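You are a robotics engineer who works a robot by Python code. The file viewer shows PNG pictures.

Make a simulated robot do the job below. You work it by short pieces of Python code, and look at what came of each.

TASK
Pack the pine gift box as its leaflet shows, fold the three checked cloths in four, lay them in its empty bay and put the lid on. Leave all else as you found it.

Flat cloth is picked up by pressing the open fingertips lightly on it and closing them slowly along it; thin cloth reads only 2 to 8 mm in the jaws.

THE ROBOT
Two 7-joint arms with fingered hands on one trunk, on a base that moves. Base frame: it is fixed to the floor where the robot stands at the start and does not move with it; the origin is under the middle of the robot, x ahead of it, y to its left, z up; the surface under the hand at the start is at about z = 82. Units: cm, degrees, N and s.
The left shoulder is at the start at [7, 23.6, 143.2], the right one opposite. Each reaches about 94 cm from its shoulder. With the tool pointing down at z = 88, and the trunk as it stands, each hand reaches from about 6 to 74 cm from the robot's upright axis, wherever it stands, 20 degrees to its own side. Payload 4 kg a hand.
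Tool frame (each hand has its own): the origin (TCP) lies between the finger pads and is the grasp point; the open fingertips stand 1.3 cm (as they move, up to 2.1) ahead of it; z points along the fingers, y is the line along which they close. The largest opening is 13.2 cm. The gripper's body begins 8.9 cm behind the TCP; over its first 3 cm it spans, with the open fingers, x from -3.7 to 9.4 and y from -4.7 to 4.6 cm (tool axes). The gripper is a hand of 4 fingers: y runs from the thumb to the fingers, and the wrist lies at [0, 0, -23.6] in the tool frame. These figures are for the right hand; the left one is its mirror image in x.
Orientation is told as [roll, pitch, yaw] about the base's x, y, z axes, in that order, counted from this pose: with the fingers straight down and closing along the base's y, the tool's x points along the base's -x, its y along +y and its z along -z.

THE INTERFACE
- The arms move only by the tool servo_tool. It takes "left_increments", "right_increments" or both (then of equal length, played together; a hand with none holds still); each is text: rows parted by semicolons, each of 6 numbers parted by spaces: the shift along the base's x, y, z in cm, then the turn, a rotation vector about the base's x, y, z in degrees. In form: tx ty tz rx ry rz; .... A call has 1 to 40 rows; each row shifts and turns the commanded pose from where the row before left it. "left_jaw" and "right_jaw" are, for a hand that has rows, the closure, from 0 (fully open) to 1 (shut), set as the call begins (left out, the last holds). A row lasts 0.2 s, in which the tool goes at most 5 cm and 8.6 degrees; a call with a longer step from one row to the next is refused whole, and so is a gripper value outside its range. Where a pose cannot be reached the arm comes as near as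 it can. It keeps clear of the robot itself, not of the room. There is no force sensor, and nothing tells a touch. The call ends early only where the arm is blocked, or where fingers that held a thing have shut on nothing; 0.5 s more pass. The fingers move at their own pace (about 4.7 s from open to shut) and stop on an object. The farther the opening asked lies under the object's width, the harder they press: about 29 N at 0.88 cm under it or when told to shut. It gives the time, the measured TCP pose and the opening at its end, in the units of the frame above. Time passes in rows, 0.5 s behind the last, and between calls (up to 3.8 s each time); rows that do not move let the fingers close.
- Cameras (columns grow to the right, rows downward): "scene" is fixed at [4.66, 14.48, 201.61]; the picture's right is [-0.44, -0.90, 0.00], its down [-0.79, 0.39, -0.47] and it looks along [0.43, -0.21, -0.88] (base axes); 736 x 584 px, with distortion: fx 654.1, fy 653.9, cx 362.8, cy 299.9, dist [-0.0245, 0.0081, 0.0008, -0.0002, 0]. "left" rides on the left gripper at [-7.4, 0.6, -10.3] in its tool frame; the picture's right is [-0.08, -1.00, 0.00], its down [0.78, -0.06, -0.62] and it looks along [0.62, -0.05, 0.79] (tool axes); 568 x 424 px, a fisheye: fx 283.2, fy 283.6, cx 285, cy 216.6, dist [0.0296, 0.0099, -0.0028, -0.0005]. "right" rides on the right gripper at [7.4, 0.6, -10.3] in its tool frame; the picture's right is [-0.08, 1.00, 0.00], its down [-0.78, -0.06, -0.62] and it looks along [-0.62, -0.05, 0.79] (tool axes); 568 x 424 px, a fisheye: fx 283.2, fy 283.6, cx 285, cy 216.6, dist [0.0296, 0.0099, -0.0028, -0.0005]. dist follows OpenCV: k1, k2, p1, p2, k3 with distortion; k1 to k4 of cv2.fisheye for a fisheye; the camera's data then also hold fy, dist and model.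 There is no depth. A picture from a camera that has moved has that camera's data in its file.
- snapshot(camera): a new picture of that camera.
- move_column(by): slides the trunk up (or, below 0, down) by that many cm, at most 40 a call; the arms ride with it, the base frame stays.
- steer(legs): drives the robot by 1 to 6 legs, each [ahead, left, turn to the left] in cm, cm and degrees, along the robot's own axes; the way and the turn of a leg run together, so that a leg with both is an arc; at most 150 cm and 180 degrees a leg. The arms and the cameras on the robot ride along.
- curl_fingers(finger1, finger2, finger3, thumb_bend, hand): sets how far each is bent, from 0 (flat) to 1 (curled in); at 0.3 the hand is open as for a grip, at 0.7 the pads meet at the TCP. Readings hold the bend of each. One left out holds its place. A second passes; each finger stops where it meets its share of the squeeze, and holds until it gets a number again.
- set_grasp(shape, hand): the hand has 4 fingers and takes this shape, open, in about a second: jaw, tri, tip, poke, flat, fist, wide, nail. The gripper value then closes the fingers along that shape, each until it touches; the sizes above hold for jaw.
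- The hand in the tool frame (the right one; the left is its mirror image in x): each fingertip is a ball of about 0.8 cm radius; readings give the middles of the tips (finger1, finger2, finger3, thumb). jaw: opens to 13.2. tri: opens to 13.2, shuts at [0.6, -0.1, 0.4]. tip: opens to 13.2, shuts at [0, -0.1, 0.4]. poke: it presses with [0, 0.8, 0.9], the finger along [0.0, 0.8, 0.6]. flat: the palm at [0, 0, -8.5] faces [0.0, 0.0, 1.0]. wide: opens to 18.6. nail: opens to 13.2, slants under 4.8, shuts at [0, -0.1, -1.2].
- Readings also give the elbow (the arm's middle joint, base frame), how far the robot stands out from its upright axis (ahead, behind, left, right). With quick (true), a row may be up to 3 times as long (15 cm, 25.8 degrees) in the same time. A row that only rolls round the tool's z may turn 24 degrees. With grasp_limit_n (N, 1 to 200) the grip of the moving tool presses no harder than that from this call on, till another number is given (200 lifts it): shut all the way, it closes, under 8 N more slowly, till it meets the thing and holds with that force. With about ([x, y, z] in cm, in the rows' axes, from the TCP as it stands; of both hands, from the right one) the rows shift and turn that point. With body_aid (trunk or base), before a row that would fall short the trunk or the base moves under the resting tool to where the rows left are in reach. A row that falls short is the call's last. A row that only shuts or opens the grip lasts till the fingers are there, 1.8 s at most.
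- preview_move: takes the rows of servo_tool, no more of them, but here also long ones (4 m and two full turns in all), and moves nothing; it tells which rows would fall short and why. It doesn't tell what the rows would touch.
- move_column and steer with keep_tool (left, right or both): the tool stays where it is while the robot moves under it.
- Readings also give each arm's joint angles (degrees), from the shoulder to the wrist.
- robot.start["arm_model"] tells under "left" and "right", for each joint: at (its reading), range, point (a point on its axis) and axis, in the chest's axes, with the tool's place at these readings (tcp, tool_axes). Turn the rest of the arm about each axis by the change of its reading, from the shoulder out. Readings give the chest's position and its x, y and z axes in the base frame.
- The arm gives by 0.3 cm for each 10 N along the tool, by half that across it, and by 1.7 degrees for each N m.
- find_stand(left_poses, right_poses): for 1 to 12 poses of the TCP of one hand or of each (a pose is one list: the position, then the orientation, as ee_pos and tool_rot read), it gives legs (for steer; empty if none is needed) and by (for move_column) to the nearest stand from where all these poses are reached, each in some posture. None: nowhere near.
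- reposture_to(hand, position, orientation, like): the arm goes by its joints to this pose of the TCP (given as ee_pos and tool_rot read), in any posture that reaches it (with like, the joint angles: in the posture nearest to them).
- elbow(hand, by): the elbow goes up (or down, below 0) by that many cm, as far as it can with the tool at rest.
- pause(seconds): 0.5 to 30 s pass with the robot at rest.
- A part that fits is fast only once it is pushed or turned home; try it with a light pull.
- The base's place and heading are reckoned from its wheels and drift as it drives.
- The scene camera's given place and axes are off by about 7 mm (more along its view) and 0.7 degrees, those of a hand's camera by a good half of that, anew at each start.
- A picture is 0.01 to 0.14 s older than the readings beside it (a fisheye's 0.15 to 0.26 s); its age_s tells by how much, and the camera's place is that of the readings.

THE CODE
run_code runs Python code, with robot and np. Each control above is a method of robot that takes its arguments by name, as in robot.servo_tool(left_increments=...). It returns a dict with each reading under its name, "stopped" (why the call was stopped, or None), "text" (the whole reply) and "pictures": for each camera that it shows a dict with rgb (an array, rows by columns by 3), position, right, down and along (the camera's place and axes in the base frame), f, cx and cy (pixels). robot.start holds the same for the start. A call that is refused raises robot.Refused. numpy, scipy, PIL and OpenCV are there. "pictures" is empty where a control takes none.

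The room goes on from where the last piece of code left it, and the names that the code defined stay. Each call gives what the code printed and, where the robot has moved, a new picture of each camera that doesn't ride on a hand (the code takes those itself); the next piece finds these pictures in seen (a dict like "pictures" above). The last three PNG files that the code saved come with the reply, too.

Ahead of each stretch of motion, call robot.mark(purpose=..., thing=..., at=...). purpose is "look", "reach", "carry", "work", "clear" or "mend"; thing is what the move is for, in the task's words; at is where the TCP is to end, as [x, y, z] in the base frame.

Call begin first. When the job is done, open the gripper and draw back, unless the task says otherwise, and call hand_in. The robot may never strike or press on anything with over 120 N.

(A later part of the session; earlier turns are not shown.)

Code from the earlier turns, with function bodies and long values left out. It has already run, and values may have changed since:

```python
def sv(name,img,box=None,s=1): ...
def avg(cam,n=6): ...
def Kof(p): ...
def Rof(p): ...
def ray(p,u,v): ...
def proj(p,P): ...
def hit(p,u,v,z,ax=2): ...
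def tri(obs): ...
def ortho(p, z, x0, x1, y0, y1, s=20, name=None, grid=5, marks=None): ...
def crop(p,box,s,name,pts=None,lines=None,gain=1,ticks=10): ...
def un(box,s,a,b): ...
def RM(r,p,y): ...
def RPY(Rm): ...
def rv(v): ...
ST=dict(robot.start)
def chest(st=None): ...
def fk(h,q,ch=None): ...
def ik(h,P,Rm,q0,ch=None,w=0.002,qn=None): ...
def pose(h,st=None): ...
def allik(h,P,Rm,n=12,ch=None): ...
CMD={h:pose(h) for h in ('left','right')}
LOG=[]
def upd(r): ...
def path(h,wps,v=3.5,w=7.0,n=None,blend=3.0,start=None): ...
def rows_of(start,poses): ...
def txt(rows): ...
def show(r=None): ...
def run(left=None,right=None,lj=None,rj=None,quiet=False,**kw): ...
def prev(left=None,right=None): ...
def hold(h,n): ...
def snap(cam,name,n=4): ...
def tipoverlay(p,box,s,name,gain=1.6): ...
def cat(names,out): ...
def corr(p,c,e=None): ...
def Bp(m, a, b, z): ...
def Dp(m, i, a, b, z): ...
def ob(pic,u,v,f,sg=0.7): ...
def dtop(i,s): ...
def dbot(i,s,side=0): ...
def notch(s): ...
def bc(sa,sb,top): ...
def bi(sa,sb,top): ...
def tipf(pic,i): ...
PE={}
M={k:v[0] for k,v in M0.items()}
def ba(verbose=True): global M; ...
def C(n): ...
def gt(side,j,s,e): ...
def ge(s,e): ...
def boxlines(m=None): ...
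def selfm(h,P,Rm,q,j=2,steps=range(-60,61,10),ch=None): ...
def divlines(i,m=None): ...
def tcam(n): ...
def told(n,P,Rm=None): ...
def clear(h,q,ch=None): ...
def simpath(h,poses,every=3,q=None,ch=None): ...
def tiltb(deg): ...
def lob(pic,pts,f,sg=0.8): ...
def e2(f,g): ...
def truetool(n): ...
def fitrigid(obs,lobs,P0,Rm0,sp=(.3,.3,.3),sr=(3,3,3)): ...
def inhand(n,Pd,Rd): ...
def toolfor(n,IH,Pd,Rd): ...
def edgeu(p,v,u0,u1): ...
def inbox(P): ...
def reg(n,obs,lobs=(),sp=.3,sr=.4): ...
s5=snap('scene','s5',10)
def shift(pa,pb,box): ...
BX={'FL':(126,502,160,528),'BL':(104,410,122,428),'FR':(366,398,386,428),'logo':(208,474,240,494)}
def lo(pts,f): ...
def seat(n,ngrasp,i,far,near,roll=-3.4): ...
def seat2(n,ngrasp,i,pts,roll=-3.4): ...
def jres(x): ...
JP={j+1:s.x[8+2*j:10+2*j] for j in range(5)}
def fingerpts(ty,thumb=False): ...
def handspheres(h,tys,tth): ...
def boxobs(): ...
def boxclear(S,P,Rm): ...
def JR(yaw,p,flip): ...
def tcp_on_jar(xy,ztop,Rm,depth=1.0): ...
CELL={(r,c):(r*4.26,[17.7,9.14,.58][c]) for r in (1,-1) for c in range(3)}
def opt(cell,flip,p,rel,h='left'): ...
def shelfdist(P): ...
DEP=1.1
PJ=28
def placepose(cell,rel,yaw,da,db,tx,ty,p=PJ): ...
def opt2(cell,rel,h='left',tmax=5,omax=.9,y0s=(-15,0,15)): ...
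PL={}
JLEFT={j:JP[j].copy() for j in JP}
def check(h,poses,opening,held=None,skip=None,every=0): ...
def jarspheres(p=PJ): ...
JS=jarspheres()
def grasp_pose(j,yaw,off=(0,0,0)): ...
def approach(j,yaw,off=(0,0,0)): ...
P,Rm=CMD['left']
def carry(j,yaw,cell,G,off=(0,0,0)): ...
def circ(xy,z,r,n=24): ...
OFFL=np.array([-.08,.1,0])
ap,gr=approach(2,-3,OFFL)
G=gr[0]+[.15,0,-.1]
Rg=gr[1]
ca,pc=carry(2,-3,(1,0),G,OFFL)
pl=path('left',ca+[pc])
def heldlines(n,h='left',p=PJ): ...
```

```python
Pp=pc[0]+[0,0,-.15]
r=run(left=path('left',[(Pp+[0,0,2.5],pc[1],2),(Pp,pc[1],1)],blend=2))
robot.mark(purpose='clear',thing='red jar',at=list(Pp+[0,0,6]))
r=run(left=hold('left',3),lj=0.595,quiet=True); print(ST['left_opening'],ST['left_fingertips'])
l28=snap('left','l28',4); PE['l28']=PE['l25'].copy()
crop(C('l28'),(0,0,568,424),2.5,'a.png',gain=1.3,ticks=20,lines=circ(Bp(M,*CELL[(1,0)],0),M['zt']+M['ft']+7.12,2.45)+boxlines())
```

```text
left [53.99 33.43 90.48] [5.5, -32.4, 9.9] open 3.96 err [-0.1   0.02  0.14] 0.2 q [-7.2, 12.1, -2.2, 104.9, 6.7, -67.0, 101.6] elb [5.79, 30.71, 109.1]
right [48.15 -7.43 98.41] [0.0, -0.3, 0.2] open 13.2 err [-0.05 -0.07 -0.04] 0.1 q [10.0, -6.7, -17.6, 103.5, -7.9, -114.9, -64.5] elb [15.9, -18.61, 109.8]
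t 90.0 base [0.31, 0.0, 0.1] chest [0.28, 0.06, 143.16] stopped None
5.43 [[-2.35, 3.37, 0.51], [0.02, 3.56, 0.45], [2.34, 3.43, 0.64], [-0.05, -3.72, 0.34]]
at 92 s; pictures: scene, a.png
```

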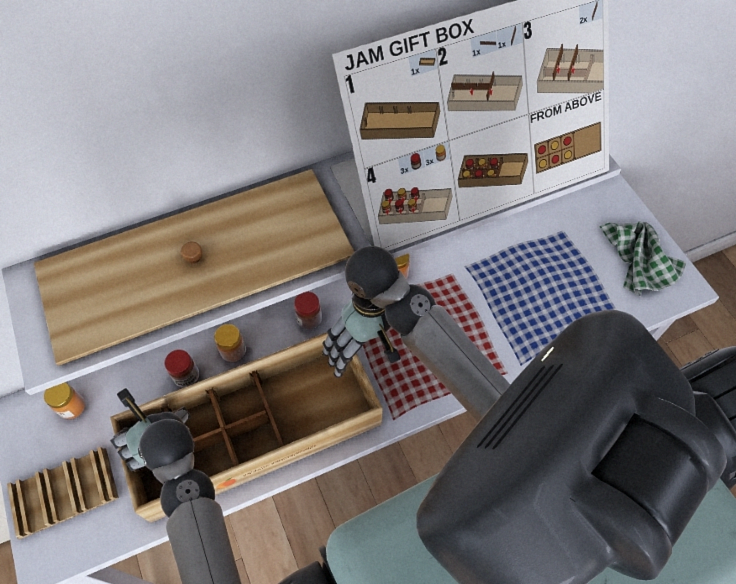

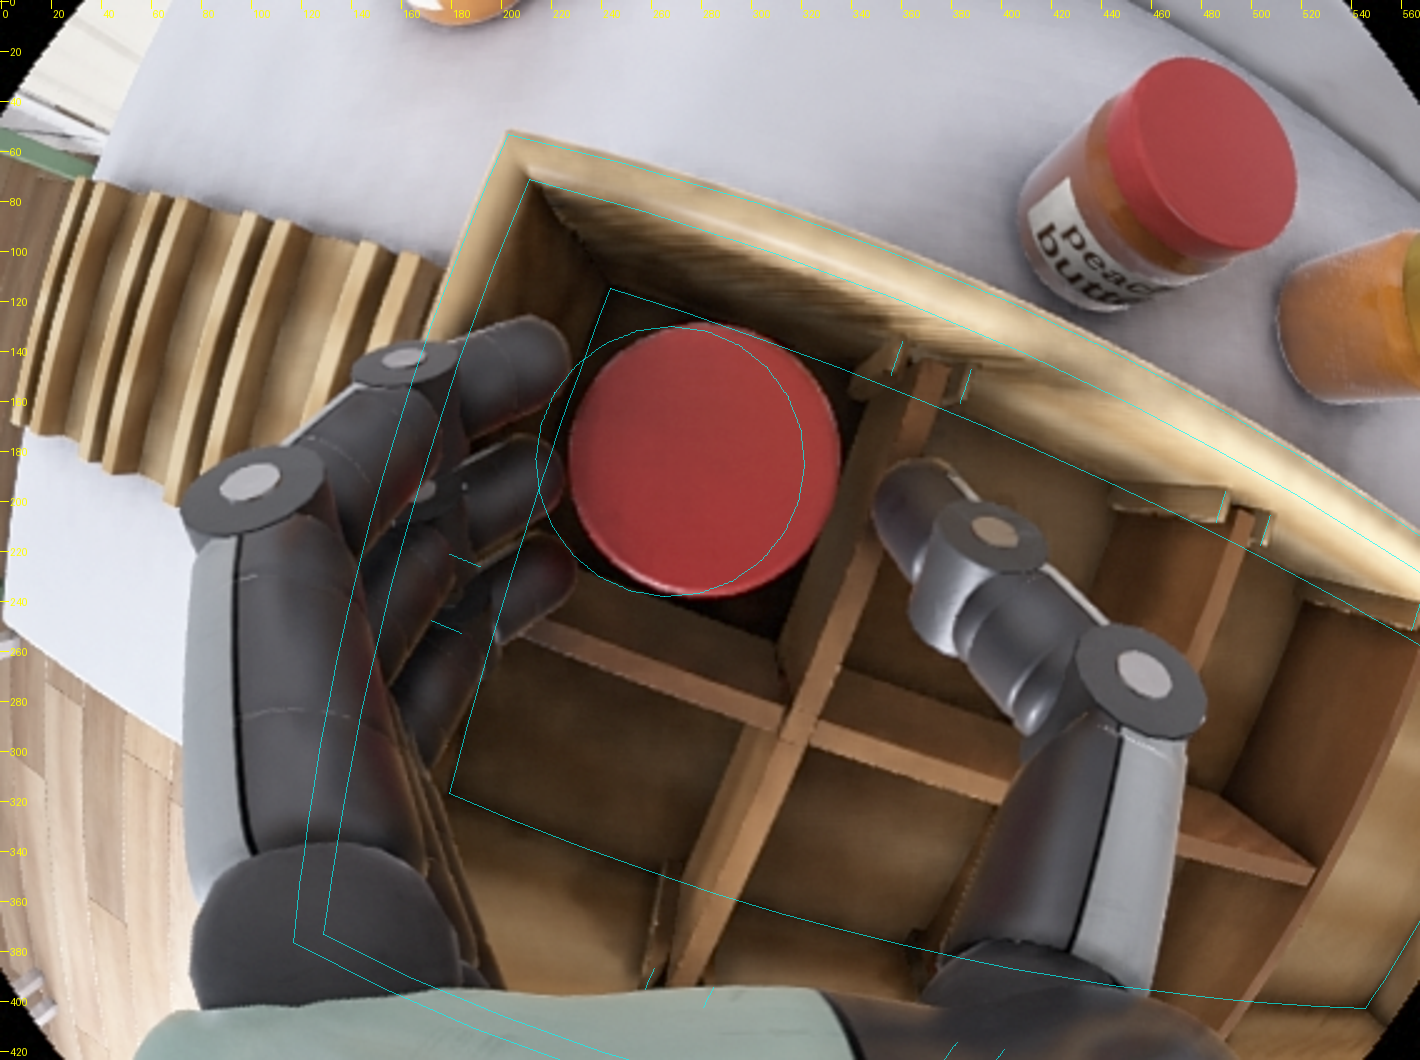

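```python
JLEFT[2]=Bp(M,4.3,17.1,0)[:2]
OFFL=np.array([.03,.1,-.08])
P,Rm=CMD['left']; yj=-12
ap,gr=approach(1,yj,OFFL)
pl=path('left',[(P+[-.3,0,3],None,1.8),(P+[1,3,5.5],JR(0,34,0))]+ap+[gr],v=3.2); check.q=None; check('left',pl[:3],5.4); check('left',pl[3:],7.4,skip=1)
ca,pc=carry(1,yj,(-1,0),gr[0],OFFL+[0,0,.1]); pl2=path('left',ca+[pc],start=gr[:2]); check('left',pl2,4.9,held=JS,skip=1); prev(left=pl+pl2)
```

```text
{'shelf': (6.8, 'cam', 2), 'box': (0.39, 0), 'jars': (0.1, 2, 0), 'jarbox': (99,), 'ik': (np.float64(0.0), 2), 'q6': (70, 2)}
{'shelf': (4.1, 'cam', 2), 'box': (0.97, 0), 'jars': (2.7, 2, 0), 'jarbox': (99,), 'ik': (np.float64(0.0), 12), 'q6': (73, 2)}
{'shelf': (1.1, 'cam', 9), 'box': (0.24, 19), 'jars': (3.8, 2, 19), 'jarbox': (0.6, 19), 'ik': (np.float64(0.0), 19), 'q6': (89, 13)}
every row is in reach
left fingertips at the last pose, as now bent (base frame): [[48.5, 37.5, 91.4], [46.4, 37.5, 90.5], [44.3, 37.1, 89.5], [47.3, 30.3, 90.0]]
at 92 s; pictures: scene
```

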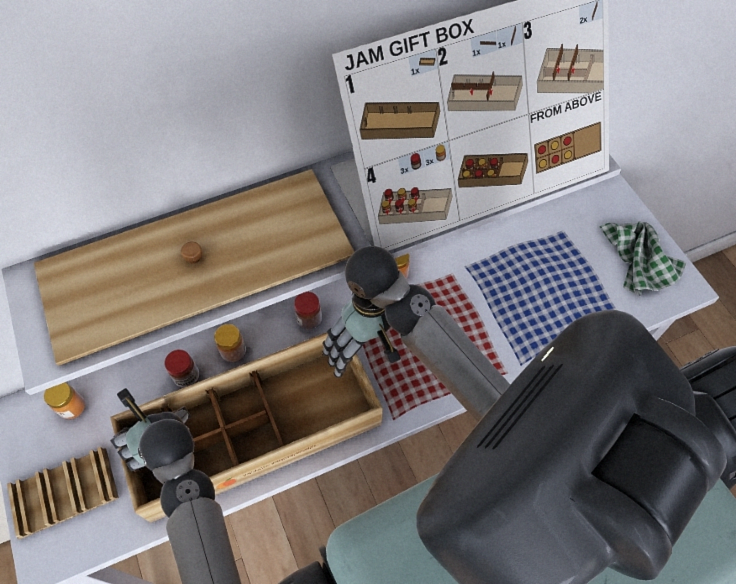

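```python
robot.mark(purpose='reach',thing='yellow jar',at=list(gr[0]))
pl=path('left',[(P+[-.3,0,3.5],None,2.6),(P+[1.5,3.5,5.5],JR(0,34,0))]+ap+[gr],v=3.2,blend=2.2)
r=run(left=pl,lj=0.47)
l29=snap('left','l29',4); PE['l29']=np.r_[-OFFL,0,0,0]
crop(C('l29'),(0,0,568,424),2,'a.png',gain=1.2,ticks=20,lines=circ(JP[1],M['zt']+7.12,2.42))
```

```text
left [68.95 46.74 88.6 ] [-0.1, -28.2, -12.1] open 6.97 err [-0.07 -0.02 -0.  ] 0.3 q [31.9, 12.8, 33.9, 50.3, -27.8, -61.5, 68.4] elb [26.91, 32.9, 116.12]
right [48.18 -7.39 98.43] [0.0, -0.3, 0.2] open 13.2 err [-0.02 -0.03 -0.02] 0.1 q [9.8, -6.6, -17.6, 103.8, -7.9, -115.0, -64.5] elb [15.79, -18.6, 109.79]
t 96.0 base [0.31, 0.0, 0.1] chest [0.43, 0.17, 143.11] stopped None
at 96 s; pictures: scene, a.png
```

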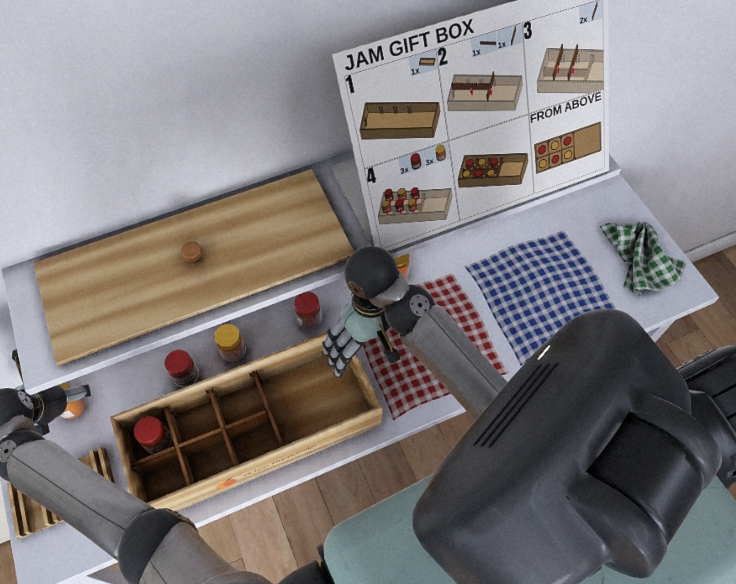

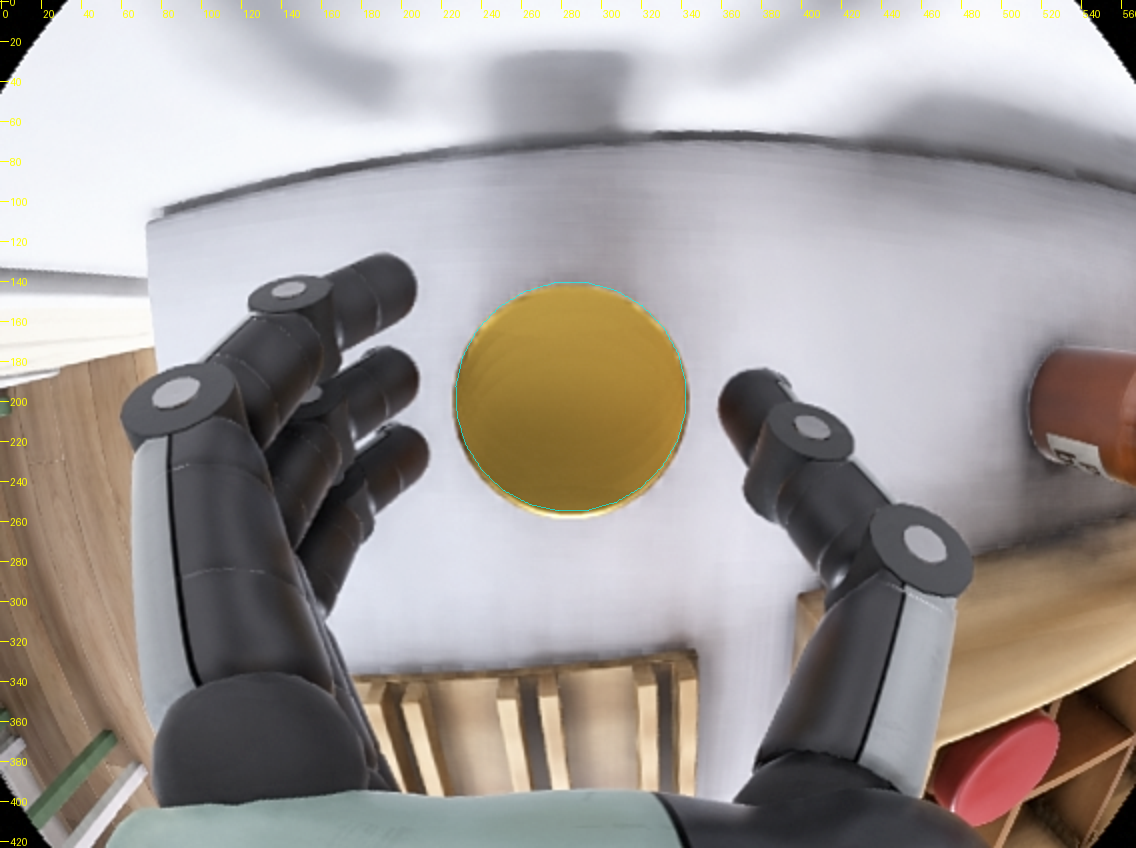

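```python
def grip(h,n=5,lim=15):
    r=run(**{h:hold(h,n),h[0]+'j':1.0},grasp_limit_n=lim,quiet=True); print('grip',ST[h+'_opening'],ST[h+'_fingertips']); return 3.4<ST[h+'_opening']<4.9
G=gr[0]; ca,pc=carry(1,yj,(-1,0),G,np.array([0,.1,0]))
f=rv([0,0,yj])@[1,0,0]
wps=[(G-1.2*f+[0,0,1.5],JR(yj,31,0),1.5),([59,47.3,94.5],JR(-8,36,0)),([52,44.5,98.7],JR(-3,30,0))]+ca[2:]+[pc]
pl=path('left',wps,v=3.2); check.q=None; check('left',pl,4.9,held=JS,skip=1)
if grip('left'):
    robot.mark(purpose='carry',thing='yellow jar',at=list(pc[0]))
    r=run(left=pl)
l30=snap('left','l30',4); PE['l30']=PE['l25'].copy()
crop(C('l30'),(0,0,568,424),2,'a.png',gain=1.3,ticks=20,lines=heldlines('l30')+boxlines())
```

```text
{'shelf': (2.2, 'cam', 8), 'box': (0.23, 18), 'jars': (3.8, 2, 18), 'jarbox': (0.62, 18), 'ik': (np.float64(0.0), 18), 'q6': (91, 11)}
grip 3.89 [[-2.22, 2.29, 0.57], [0.04, 3.15, 0.52], [2.33, 2.7, 0.52], [-0.04, -2.86, 0.27]]
!! clock: 100.7
left_ee_pos: [68.61, 47.06, 88.51]
left_tool_rot: [-0.2, -28.5, -11.8]
left_opening: 3.87
left_shape: jaw
left_bend: [0.62, 0.56, 0.59, 0.58]
left_fingertips: [[-2.22, 2.29, 0.57], [0.04, 3.15, 0.52], [2.3, 2.61, 0.45], [-0.04, -2.86, 0.27]]
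left_joint angles: [41.8, 0.3, 54.5, 52.6, 17.8, -64.6, 10.4]
left_elbow: [31.49, 26.27, 118.49]
right_ee_pos: [48.21, -7.28, 98.42]
right_tool_rot: [0.0, -0.3, 0.3]
right_opening: 13.2
right_shape: jaw
right_bend: [0.3, 0.3, 0.3, 0.3]
right_fingertips: [[2.31, 7.38, 0.54], [0.06, 7.41, 0.47], [-2.24, 7.43, 0.55], [0.04, -7.54, 0.4]]
right_joint angles: [9.9, -6.7, -17.5, 103.7, -7.9, -114.9, -64.6]
right_elbow: [15.89, -18.58, 109.81]
left joints allow a turn about the tool's z of: [360.0, -260.0]
trunk travel left (down, up): [-91.1, 2.9]
robot x, y, heading: [0.3, 0.0, 0.2]
stands out: [72.0, 29.0, 54.0, 30.0]
chest position: [0.42, 0.26, 143.13]
chest axes: [[1.0, 0.0016, -0.0029], [-0.0016, 1.0, -0.0017], [0.0029, 0.0018, 1.0]]
stopped in row 1 (left hand): the arm was blocked; the commanded pose is now the measured one
left [68.61 47.06 88.51] [-0.2, -28.5, -11.8] open 3.87 err [0. 0. 0.] 0.0 q [41.8, 0.3, 54.5, 52.6, 17.8, -64.6, 10.4] elb [31.49, 26.27, 118.49]
right [48.21 -7.28 98.42] [0.0, -0.3, 0.3] open 13.2 err [ 0.01  0.08 -0.03] 0.1 q [9.9, -6.7, -17.5, 103.7, -7.9, -114.9, -64.6] elb [15.89, -18.58, 109.81]
t 100.7 base [0.3, 0.0, 0.2] chest [0.42, 0.26, 143.13] stopped stopped in row 1 (left hand): the arm was blocked; the commanded pose is now the measured one
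at 101 s; pictures: scene, a.png
```

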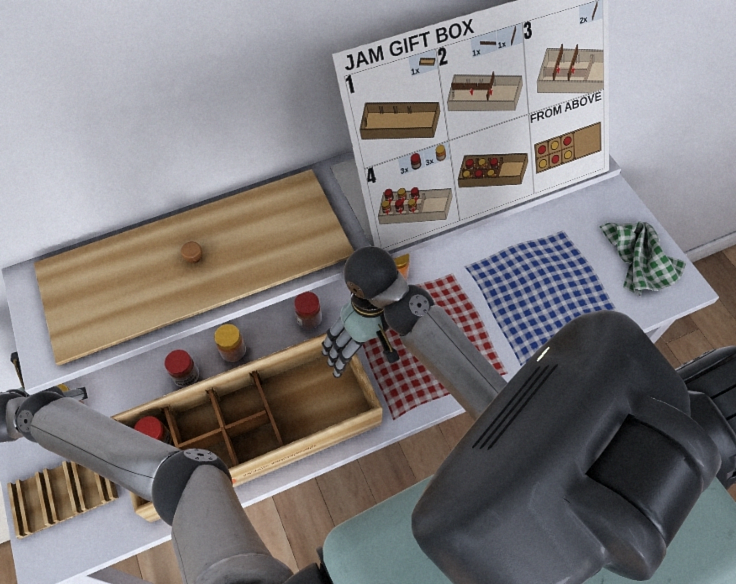

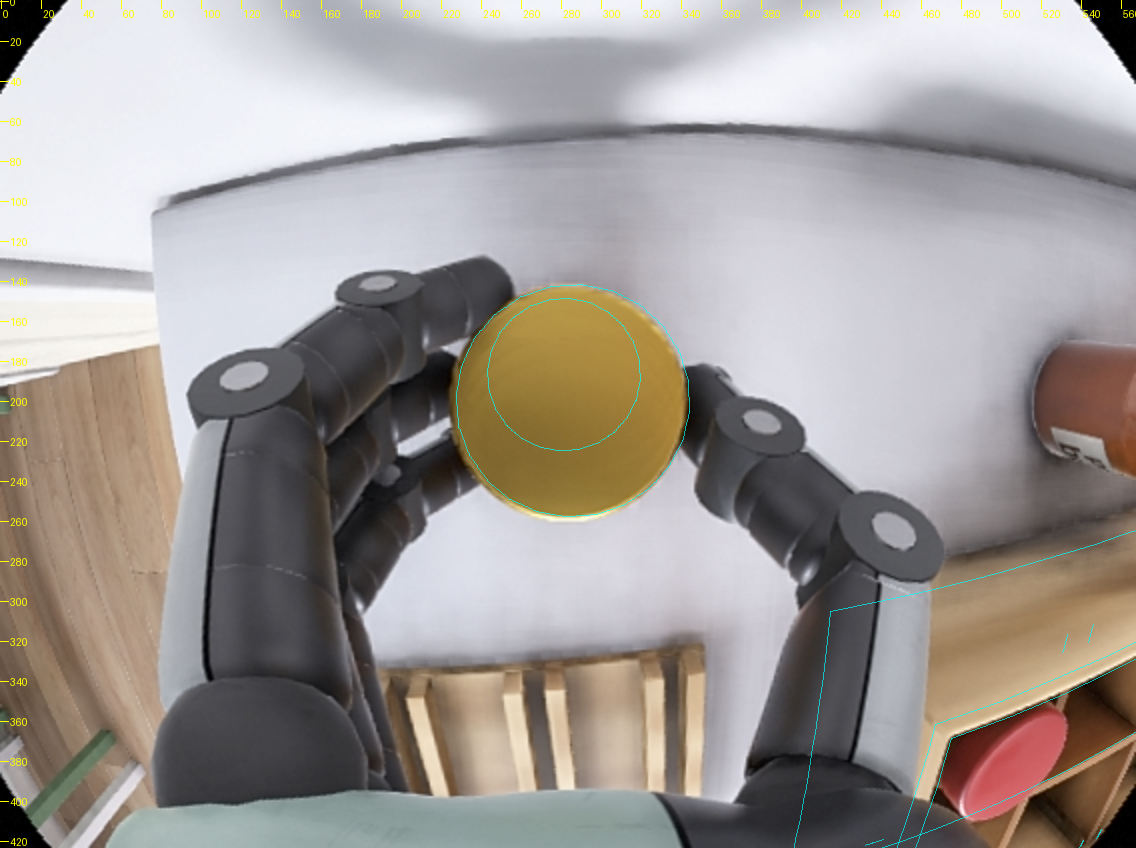

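```python
q=np.array(ST['left_joint angles']); P,Rm,pts,ax=fk('left',q); print(P,pts[3:],clear('left',q))
qa=np.array([31.9,12.8,33.9,50.3,-27.8,-61.5,68.4]); print(fk('left',qa)[2][3:],clear('left',qa))
for qq in selfm('left',P,Rm,q): print(np.round(qq),clear('left',qq),fk('left',qq)[2][[3,4]].round(1).tolist())
s6=snap('scene','s6',8)
for k,b in {'lidknob':(176,238,206,268),'lidFL':(45,345,75,372),'shelf':(14,378,44,398),'boxFR':BX['FR'],'leaflet':(345,50,400,100)}.items(): print(k,shift(s5,s6,b))
crop(s6,(0,330,200,500),6.5,'a.png',gain=1.3)
print(LOG[-1][-300:])
```

```text
[68.38 46.95 88.74] [[ 31.5   26.37 118.47]
 [ 53.23  43.07 111.86]
 [ 57.34  49.33 109.5 ]
 [ 59.91  48.77 104.67]] (np.float64(0.2), 'j5')
[[ 26.89  33.03 116.09]
 [ 49.83  48.2  109.89]
 [ 57.63  49.13 109.63]
 [ 60.17  48.59 104.79]] (np.float64(5.1), 'j6')
[ 41.  40. -35.  43. -48. -18. 136.] (np.float64(5.3), 'j6') [[26.9, 44.8, 123.9], [52.8, 52.0, 115.3]]
[ 38.  38. -25.  43. -49. -23. 129.] (np.float64(5.3), 'j6') [[26.6, 43.9, 122.7], [52.3, 52.4, 114.7]]
[ 36.  35. -15.  43. -49. -29. 122.] (np.float64(5.3), 'j6') [[26.4, 42.9, 121.5], [51.8, 52.6, 114.0]]
[ 34.  32.  -5.  43. -49. -35. 115.] (np.float64(5.3), 'j6') [[26.2, 41.8, 120.4], [51.2, 52.6, 113.2]]
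[ 33.  29.   4.  44. -47. -41. 107.] (np.float64(5.3), 'j6') [[26.0, 40.4, 119.3], [50.7, 52.3, 112.4]]
[ 32.  25.  13.  45. -45. -47.  99.] (np.float64(5.3), 'j6') [[26.0, 38.9, 118.2], [50.2, 51.8, 111.5]]
[ 31.  21.  20.  46. -41. -52.  91.] (np.float64(5.3), 'j6') [[26.0, 37.2, 117.3], [49.8, 51.0, 110.8]]
[ 31.  17.  27.  48. -36. -57.  81.] (np.float64(5.3), 'j6') [[26.2, 35.4, 116.6], [49.5, 50.0, 110.2]]
[ 31.  14.  33.  50. -30. -60.  72.] (np.float64(5.3), 'j6') [[26.6, 33.6, 116.1], [49.5, 48.8, 109.8]]
[ 32.  11.  38.  52. -23. -63.  62.] (np.float64(5.3), 'j6') [[27.1, 31.9, 115.9], [49.7, 47.5, 109.7]]
[ 33.   8.  41.  53. -16. -65.  51.] (np.float64(4.7), 'j5') [[27.7, 30.3, 115.9], [50.1, 46.3, 109.8]]
[ 35.   5.  45.  54.  -7. -66.  41.] (np.float64(3.7), 'j5') [[28.5, 28.9, 116.2], [50.7, 45.2, 110.0]]
[ 37.   3.  48.  54.   1. -66.  31.] (np.float64(2.6), 'j5') [[29.4, 27.8, 116.7], [51.4, 44.3, 110.5]]
[ 39.   1.  51.  54.  10. -66.  21.] (np.float64(1.4), 'j5') [[30.4, 27.0, 117.5], [52.3, 43.5, 111.1]]
[ 45.  -0.  59.  51.  25. -62.   0.] (np.float64(-1.0), 'j5') [[32.7, 26.0, 119.7], [54.2, 42.9, 112.7]]
[ 48.  -1.  64.  50.  32. -59. -10.] (np.float64(-2.0), 'j5') [[33.9, 26.0, 121.1], [55.1, 43.0, 113.6]]
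[ 52.  -1.  70.  48.  38. -55. -19.] (np.float64(-2.4), 'j5') [[35.1, 26.2, 122.6], [55.8, 43.4, 114.4]]
[ 56.  -0.  77.  46.  42. -51. -28.] (np.float64(-2.0), 'j5') [[36.1, 26.6, 124.2], [56.4, 44.1, 115.3]]
[ 59.   1.  85.  44.  46. -45. -37.] (np.float64(-1.2), 'j5') [[37.0, 27.3, 125.8], [56.7, 44.9, 116.0]]
[ 63.   2.  93.  43.  48. -39. -45.] (np.float64(-1.1), 'fa0.25') [[37.7, 28.1, 127.3], [56.8, 45.9, 116.5]]
[ 66.   4. 102.  43.  49. -33. -53.] (np.float64(-1.1), 'fa0.25') [[38.3, 29.0, 128.7], [56.6, 46.9, 116.9]]
[ 69.   6. 111.  43.  49. -26. -61.] (np.float64(-0.7), 'fa0.25') [[38.7, 30.0, 130.1], [56.3, 47.8, 117.1]]
[ 72.   8. 120.  43.  48. -20. -68.] (np.float64(-0.1), 'fa0.25') [[39.0, 31.1, 131.4], [55.8, 48.6, 117.2]]
[ 75.  10. 129.  44.  47. -14. -76.] (np.float64(0.7), 'fa0.25') [[39.1, 32.2, 132.6], [55.3, 49.3, 117.1]]
[ 78.  13. 138.  45.  44.  -8. -84.] (np.float64(1.4), 'fa0.25') [[39.1, 33.4, 133.8], [54.7, 49.8, 116.9]]
[ 80.  16. 147.  47.  40.  -3. -91.] (np.float64(2.1), 'fa0.25') [[39.0, 34.6, 134.8], [54.1, 50.0, 116.6]]
lidknob (array([0., 0.]), 0.99)
lidFL (array([0., 0.]), 1.0)
shelf (array([-1.  ,  0.25]), 0.72)
boxFR (array([0., 0.]), 0.99)
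leaflet (array([0., 0.]), 1.0)
91.1, 2.9]
robot x, y, heading: [0.3, 0.0, 0.2]
stands out: [72.0, 29.0, 54.0, 30.0]
chest position: [0.42, 0.26, 143.13]
chest axes: [[1.0, 0.0016, -0.0029], [-0.0016, 1.0, -0.0017], [0.0029, 0.0018, 1.0]]
stopped in row 1 (left hand): the arm was blocked; the commanded pose is now the measured one
at 101 s; pictures: a.png
```

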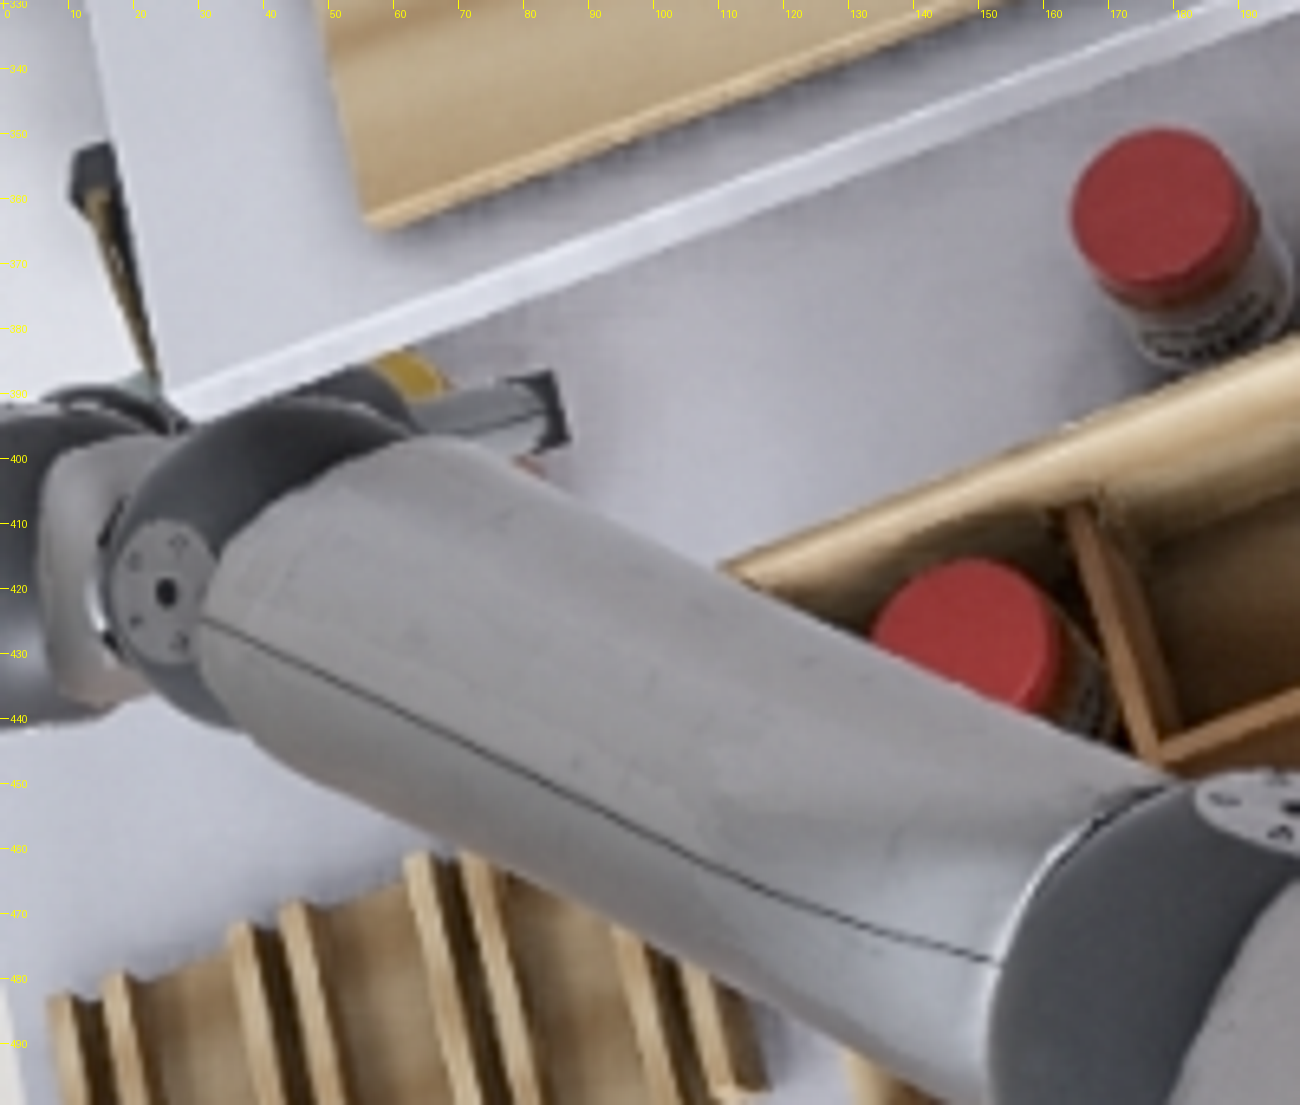

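```python
robot.mark(purpose='mend',thing='yellow jar',at=[57,49,92.5])
r=upd(robot.elbow(hand='left',by=-2.5)); CMD['left']=pose('left'); show(); print(clear('left',np.array(ST['left_joint angles'])))
```

```text
left [68.65 46.85 88.5 ] [-0.1, -28.2, -12.0] open 3.87 err [0. 0. 0.] 0.0 q [35.8, 4.0, 45.8, 54.0, -2.6, -66.5, 35.9] elb [28.89, 28.2, 116.39]
right [48.12 -7.34 98.43] [0.0, -0.3, 0.2] open 13.2 err [-0.08  0.02 -0.02] 0.1 q [9.9, -6.7, -17.6, 103.8, -7.9, -115.0, -64.5] elb [15.78, -18.61, 109.79]
t 101.6 base [0.29, -0.02, 0.2] chest [0.38, 0.14, 143.1] stopped None
(np.float64(2.9), 'j5')
at 102 s; pictures: scene
```

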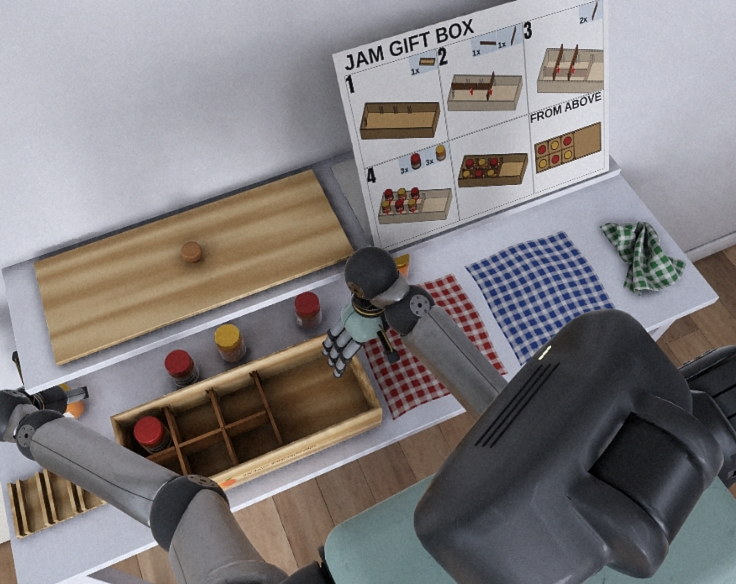

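```python
P,Rm=CMD['left']
pl=path('left',[(P+[-1.3,.5,1.0],JR(-12,31,0),1.5),([61.5,48.5,92.5],JR(-10,35,0))],v=2.5,blend=2); check.q=None; check('left',pl,4.9,held=JS,skip=1)
r=run(left=pl); print(clear('left',np.array(ST['left_joint angles'])),ST['left_fingertips'])
```

```text
{'shelf': (3.2, 'j5', 0), 'box': (4.66, 2), 'jars': (8.7, 2, 3), 'jarbox': (7.38, 5), 'ik': (np.float64(0.0), 5), 'q6': (76, 5)}
left [61.45 48.56 92.3 ] [-0.4, -35.0, -10.0] open 3.87 err [-0.05  0.06 -0.2 ] 0.4 q [31.1, -6.5, 62.7, 79.3, -13.6, -77.0, 31.8] elb [26.2, 22.4, 114.12]
right [48.18 -7.31 98.42] [0.0, -0.3, 0.3] open 13.2 err [-0.02  0.05 -0.03] 0.1 q [9.9, -6.7, -17.6, 103.8, -7.9, -115.0, -64.5] elb [15.88, -18.59, 109.81]
t 103.2 base [0.29, -0.01, 0.2] chest [0.43, 0.17, 143.1] stopped None
(np.float64(7.9), 'j6') [[-2.22, 2.29, 0.57], [0.04, 3.15, 0.52], [2.32, 2.64, 0.58], [-0.04, -2.86, 0.27]]
at 103 s; pictures: scene
```

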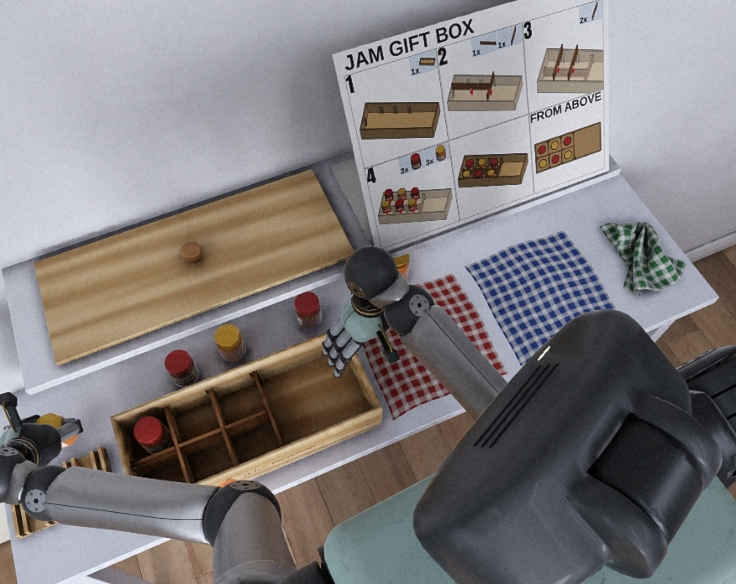

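```python
pl=path('left',[([57,47.5,95.5],JR(-8,35,0)),([51.5,44.5,98.7],JR(-3,30,0)),ca[2],(np.r_[pc[0][:2],97.3],pc[1],1.5)],v=3.2); check.q=None; check('left',pl,4.9,held=JS,skip=1)
robot.mark(purpose='carry',thing='yellow jar',at=list(pc[0]))
r=run(left=pl)
l31=snap('left','l31',4); PE['l31']=PE['l25'].copy()
crop(C('l31'),(0,0,568,424),2.5,'a.png',gain=1.3,ticks=20,lines=heldlines('l31')+boxlines())
```

```text
{'shelf': (2.4, 'cam', 5), 'box': (4.74, 11), 'jars': (7.5, 2, 11), 'jarbox': (0.95, 8), 'ik': (np.float64(0.0), 11), 'q6': (89, 11)}
left [46.62 33.85 97.21] [5.0, -23.2, 5.6] open 3.87 err [-0.16 -0.02 -0.09] 0.4 q [-5.3, 15.3, -10.5, 119.2, 68.2, -91.4, 43.3] elb [6.89, 32.08, 109.28]
right [48.14 -7.34 98.4 ] [0.0, -0.3, 0.3] open 13.2 err [-0.06  0.02 -0.05] 0.1 q [10.0, -6.7, -17.6, 103.6, -7.9, -114.9, -64.5] elb [15.88, -18.59, 109.81]
t 107.0 base [0.29, -0.01, 0.2] chest [0.3, 0.12, 143.11] stopped None
at 107 s; pictures: scene, a.png
```

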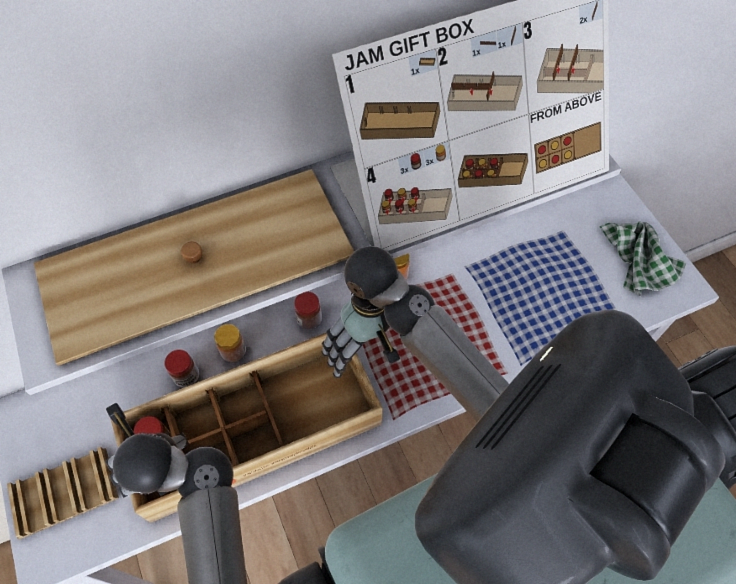

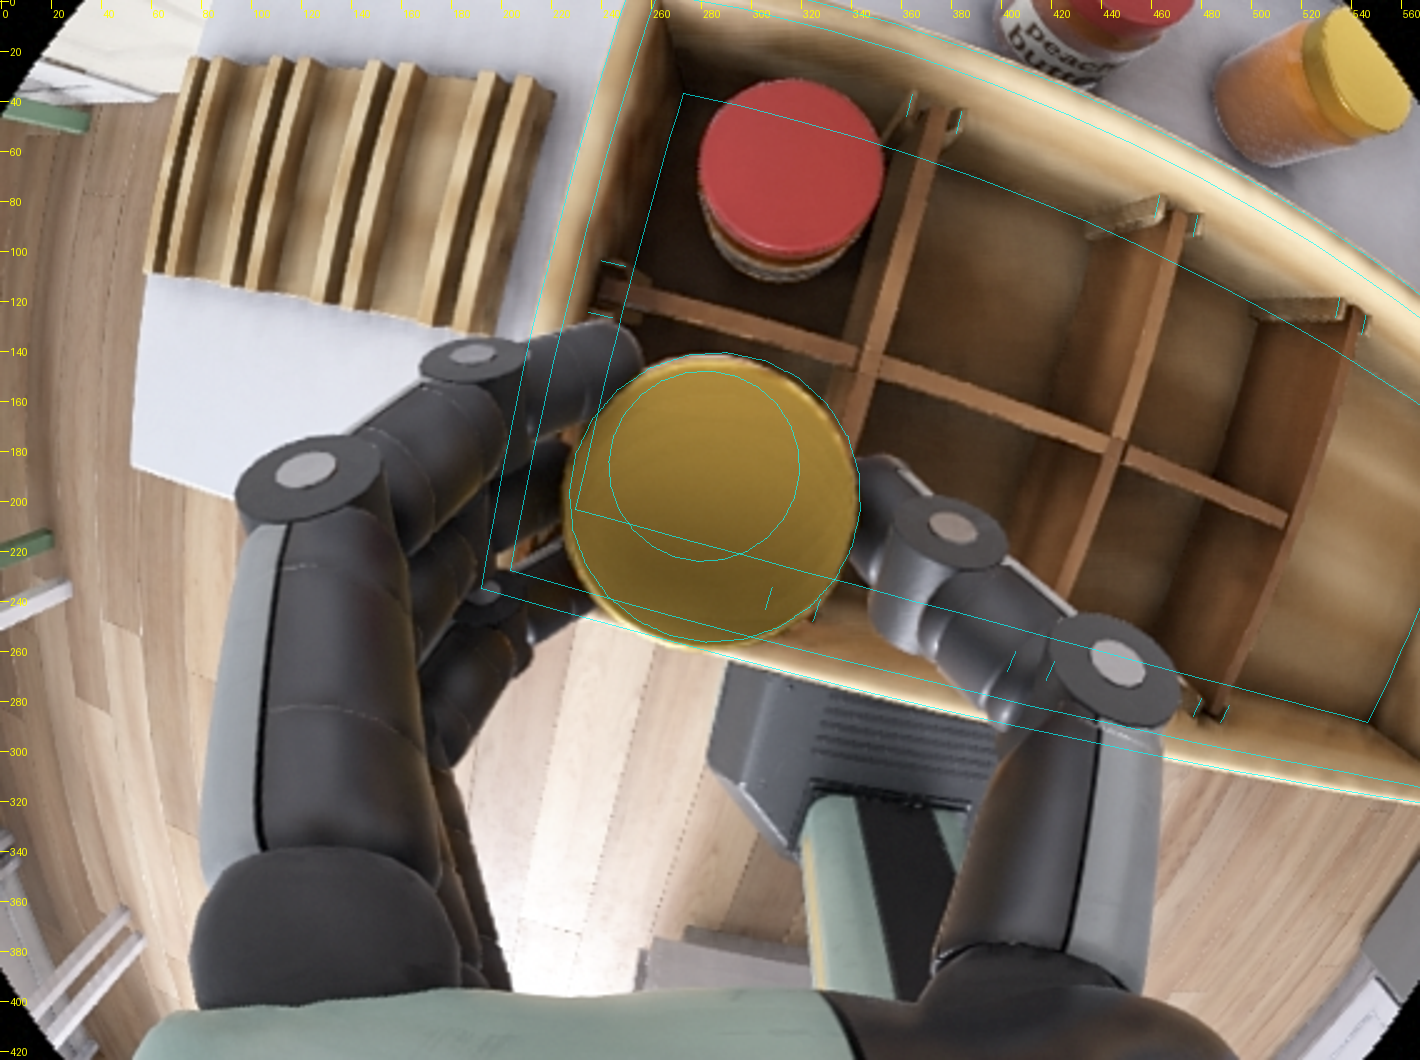

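```python
Pp=pc[0]+[.1,0,0.05]
r=run(left=path('left',[(Pp+[0,0,2.5],pc[1],2),(Pp,pc[1],1)],blend=2))
robot.mark(purpose='clear',thing='yellow jar',at=list(Pp+[0,0,6]))
r=run(left=hold('left',3),lj=0.6,quiet=True); print(ST['left_opening'],ST['left_fingertips'])
l32=snap('left','l32',4); PE['l32']=PE['l25'].copy()
crop(C('l32'),(0,0,568,424),2,'a.png',gain=1.3,ticks=20,lines=circ(Bp(M,*CELL[(-1,0)],0),M['zt']+M['ft']+7.12,2.45)+boxlines())
JLEFT[1]=Bp(M,-3.8,17.1,0)[:2]
P,Rm=CMD['left']; yj=-3
ap,gr=approach(3,yj,OFFL)
pl=path('left',[(P+[0,0,3.5],None,2.6),(P+[4,-3,6],JR(0,34,0))]+ap+[gr],v=3.2,blend=2.2); check.q=None; check('left',pl[:3],5.4); check('left',pl[3:],7.0,skip=3)
q=check.q
for qq in selfm('left',gr[0],gr[1],q): print(np.round(qq),clear('left',qq),fk('left',qq)[2][[3,4]].round(1).tolist())
```

```text
left [46.78 33.98 90.58] [5.1, -23.1, 5.5] open 3.87 err [-0.1   0.11 -0.1 ] 0.3 q [-7.7, -8.7, 10.0, 111.9, 40.3, -75.4, 42.5] elb [5.4, 18.92, 108.61]
right [48.16 -7.36 98.43] [0.0, -0.3, 0.3] open 13.2 err [-0.04  0.   -0.02] 0.1 q [10.0, -6.7, -17.6, 103.6, -7.9, -115.0, -64.5] elb [15.89, -18.5, 109.83]
t 109.8 base [0.29, -0.01, 0.2] chest [0.3, 0.08, 143.08] stopped None
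5.3 [[-2.33, 3.46, 0.52], [0.04, 3.64, 0.52], [2.31, 3.43, 0.61], [0.03, -3.55, 0.32]]
{'shelf': (6.4, 'cam', 2), 'box': (0.43, 0), 'jars': (0.3, 1, 0), 'jarbox': (99,), 'ik': (np.float64(0.0), 2), 'q6': (80, 2)}
{'shelf': (1.9, 'j6', 8), 'box': (0.39, 6), 'jars': (2.3, 4, 9), 'jarbox': (99,), 'ik': (np.float64(0.0), 10), 'q6': (77, 0)}
[ 35.  35. -49.  77. -42. -43. 172.] (np.float64(-0.1), 'j5') [[25.6, 41.6, 120.0], [51.0, 30.9, 114.2]]
[ 32.  34. -43.  77. -42. -46. 168.] (np.float64(0.3), 'j5') [[24.7, 40.8, 118.8], [50.7, 31.0, 113.7]]
[ 27.  30. -34.  77. -41. -49. 160.] (np.float64(1.2), 'j5') [[23.4, 39.3, 116.9], [50.1, 31.1, 113.0]]
[ 23.  26. -26.  77. -39. -53. 151.] (np.float64(2.0), 'j6') [[22.1, 37.4, 115.1], [49.4, 31.1, 112.2]]
[ 20.  22. -19.  78. -36. -57. 141.] (np.float64(2.0), 'j6') [[20.9, 35.3, 113.5], [48.7, 30.8, 111.4]]
[ 18.  17. -12.  78. -32. -60. 131.] (np.float64(2.0), 'j6') [[19.9, 33.0, 112.3], [47.9, 30.2, 110.6]]
[ 16.  13.  -7.  79. -27. -62. 121.] (np.float64(2.0), 'j6') [[19.1, 30.6, 111.3], [47.2, 29.3, 109.9]]
[ 14.   8.  -3.  80. -21. -64. 111.] (np.float64(2.0), 'j6') [[18.5, 28.2, 110.6], [46.7, 28.2, 109.4]]
[ 14.   4.   1.  80. -14. -65. 100.] (np.float64(2.0), 'j6') [[18.2, 25.9, 110.2], [46.3, 27.0, 109.1]]
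[ 14.   0.   4.  80.  -6. -66.  89.] (np.float64(2.0), 'j6') [[18.1, 23.6, 110.1], [46.2, 25.6, 108.9]]
[ 14.  -4.   7.  80.   1. -66.  78.] (np.float64(2.0), 'j6') [[18.2, 21.4, 110.2], [46.2, 24.3, 109.0]]
[ 15.  -8.  10.  80.   9. -66.  68.] (np.float64(2.0), 'j6') [[18.6, 19.3, 110.5], [46.5, 23.0, 109.2]]
[ 18. -15.  18.  79.  23. -64.  46.] (np.float64(2.0), 'j6') [[20.1, 15.1, 111.9], [47.6, 20.8, 110.2]]
[ 20. -19.  23.  79.  29. -62.  36.] (np.float64(2.0), 'j6') [[21.2, 13.1, 113.0], [48.4, 20.1, 110.9]]
[ 23. -23.  29.  78.  33. -59.  26.] (np.float64(2.0), 'j6') [[22.4, 11.2, 114.3], [49.2, 19.6, 111.6]]
at 112 s; pictures: scene, a.png
```

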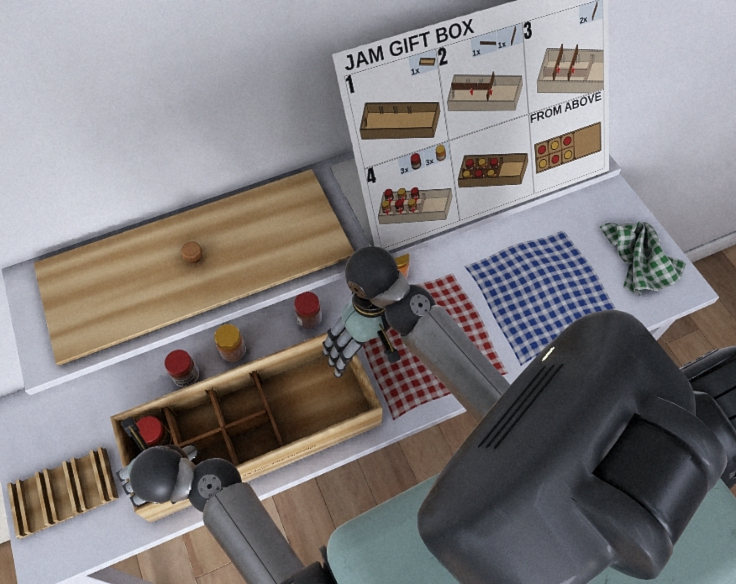

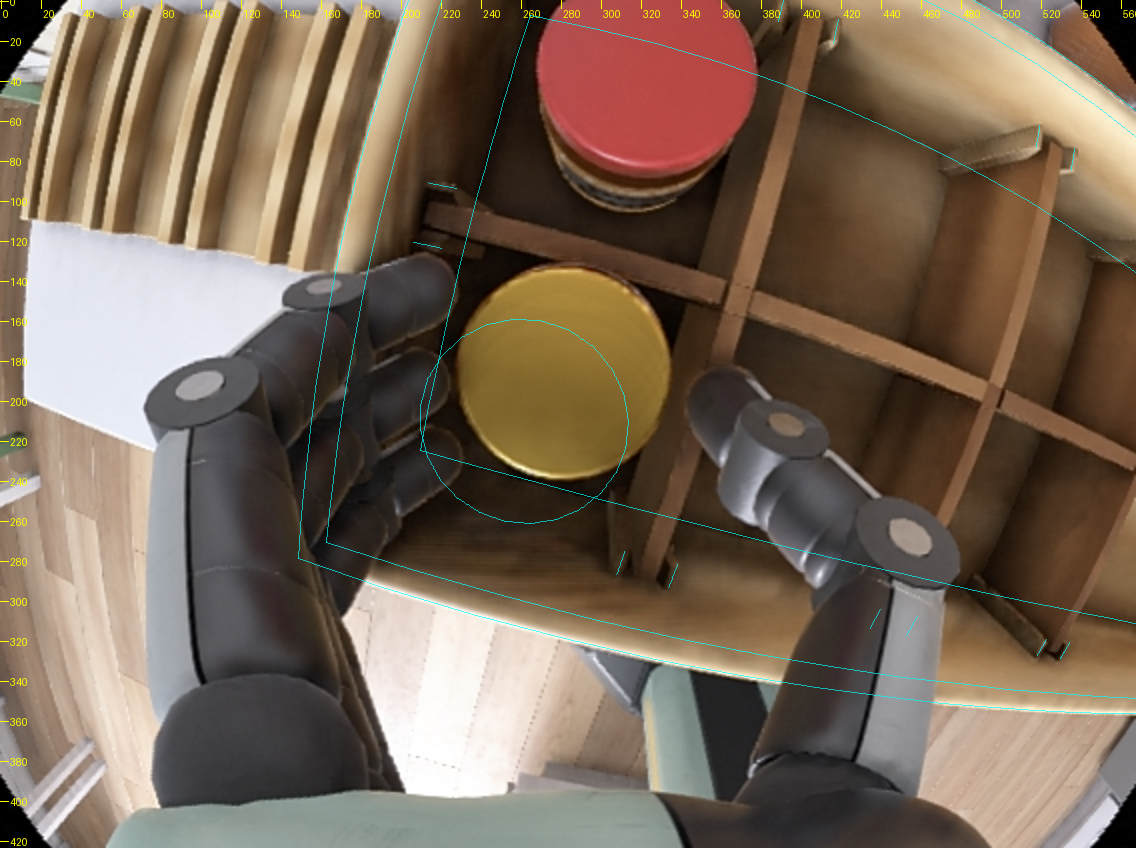

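```python
def approach(j,yaw,off=(0,0,0)):
    G,Rg=grasp_pose(j,yaw,off); f=rv([0,0,yaw])@[1,0,0]
    return [(G-4*f+[0,0,6.8],JR(yaw,42,0)),(G-.8*f+[0,0,2.5],JR(yaw,35,0),2.2)],(G,Rg,1.2)
OFFL=np.array([.05,.0,-.08])
ap,gr=approach(3,yj,OFFL)
pl=path('left',[(P+[0,0,3.5],None,2.6),(P+[4,-3,6],JR(0,34,0))]+ap+[gr],v=3.2,blend=2.2); check.q=None; check('left',pl[:3],5.4); check('left',pl[3:],7.0,skip=3)
robot.mark(purpose='reach',thing='red jar',at=list(gr[0]))
r=run(left=pl,lj=0.47)
l33=snap('left','l33',4); PE['l33']=np.r_[-OFFL,0,0,0]
crop(C('l33'),(0,0,568,424),2,'a.png',gain=1.2,ticks=20,lines=circ(JP[3],M['zt']+7.12,2.45)+circ(JP[4],M['zt']+7.12,2.42))
```

```text
{'shelf': (6.3, 'cam', 2), 'box': (0.44, 0), 'jars': (0.3, 1, 0), 'jarbox': (99,), 'ik': (np.float64(0.0), 2), 'q6': (80, 2)}
{'shelf': (1.8, 'j6', 8), 'box': (0.85, 9), 'jars': (2.2, 4, 9), 'jarbox': (99,), 'ik': (np.float64(0.0), 10), 'q6': (77, 0)}
left [65.1  24.79 88.44] [-0.1, -28.3, -3.0] open 7.02 err [-0.01  0.13 -0.16] 0.3 q [12.8, 1.2, 3.1, 81.3, -8.5, -65.7, 92.4] elb [17.69, 24.39, 110.01]
right [48.14 -7.37 98.44] [0.0, -0.3, 0.3] open 13.2 err [-0.06 -0.01 -0.01] 0.1 q [9.9, -6.7, -17.6, 103.8, -7.9, -115.0, -64.5] elb [15.91, -18.6, 109.8]
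t 116.1 base [0.29, -0.01, 0.2] chest [0.36, 0.06, 143.1] stopped None
at 116 s; pictures: scene, a.png
```

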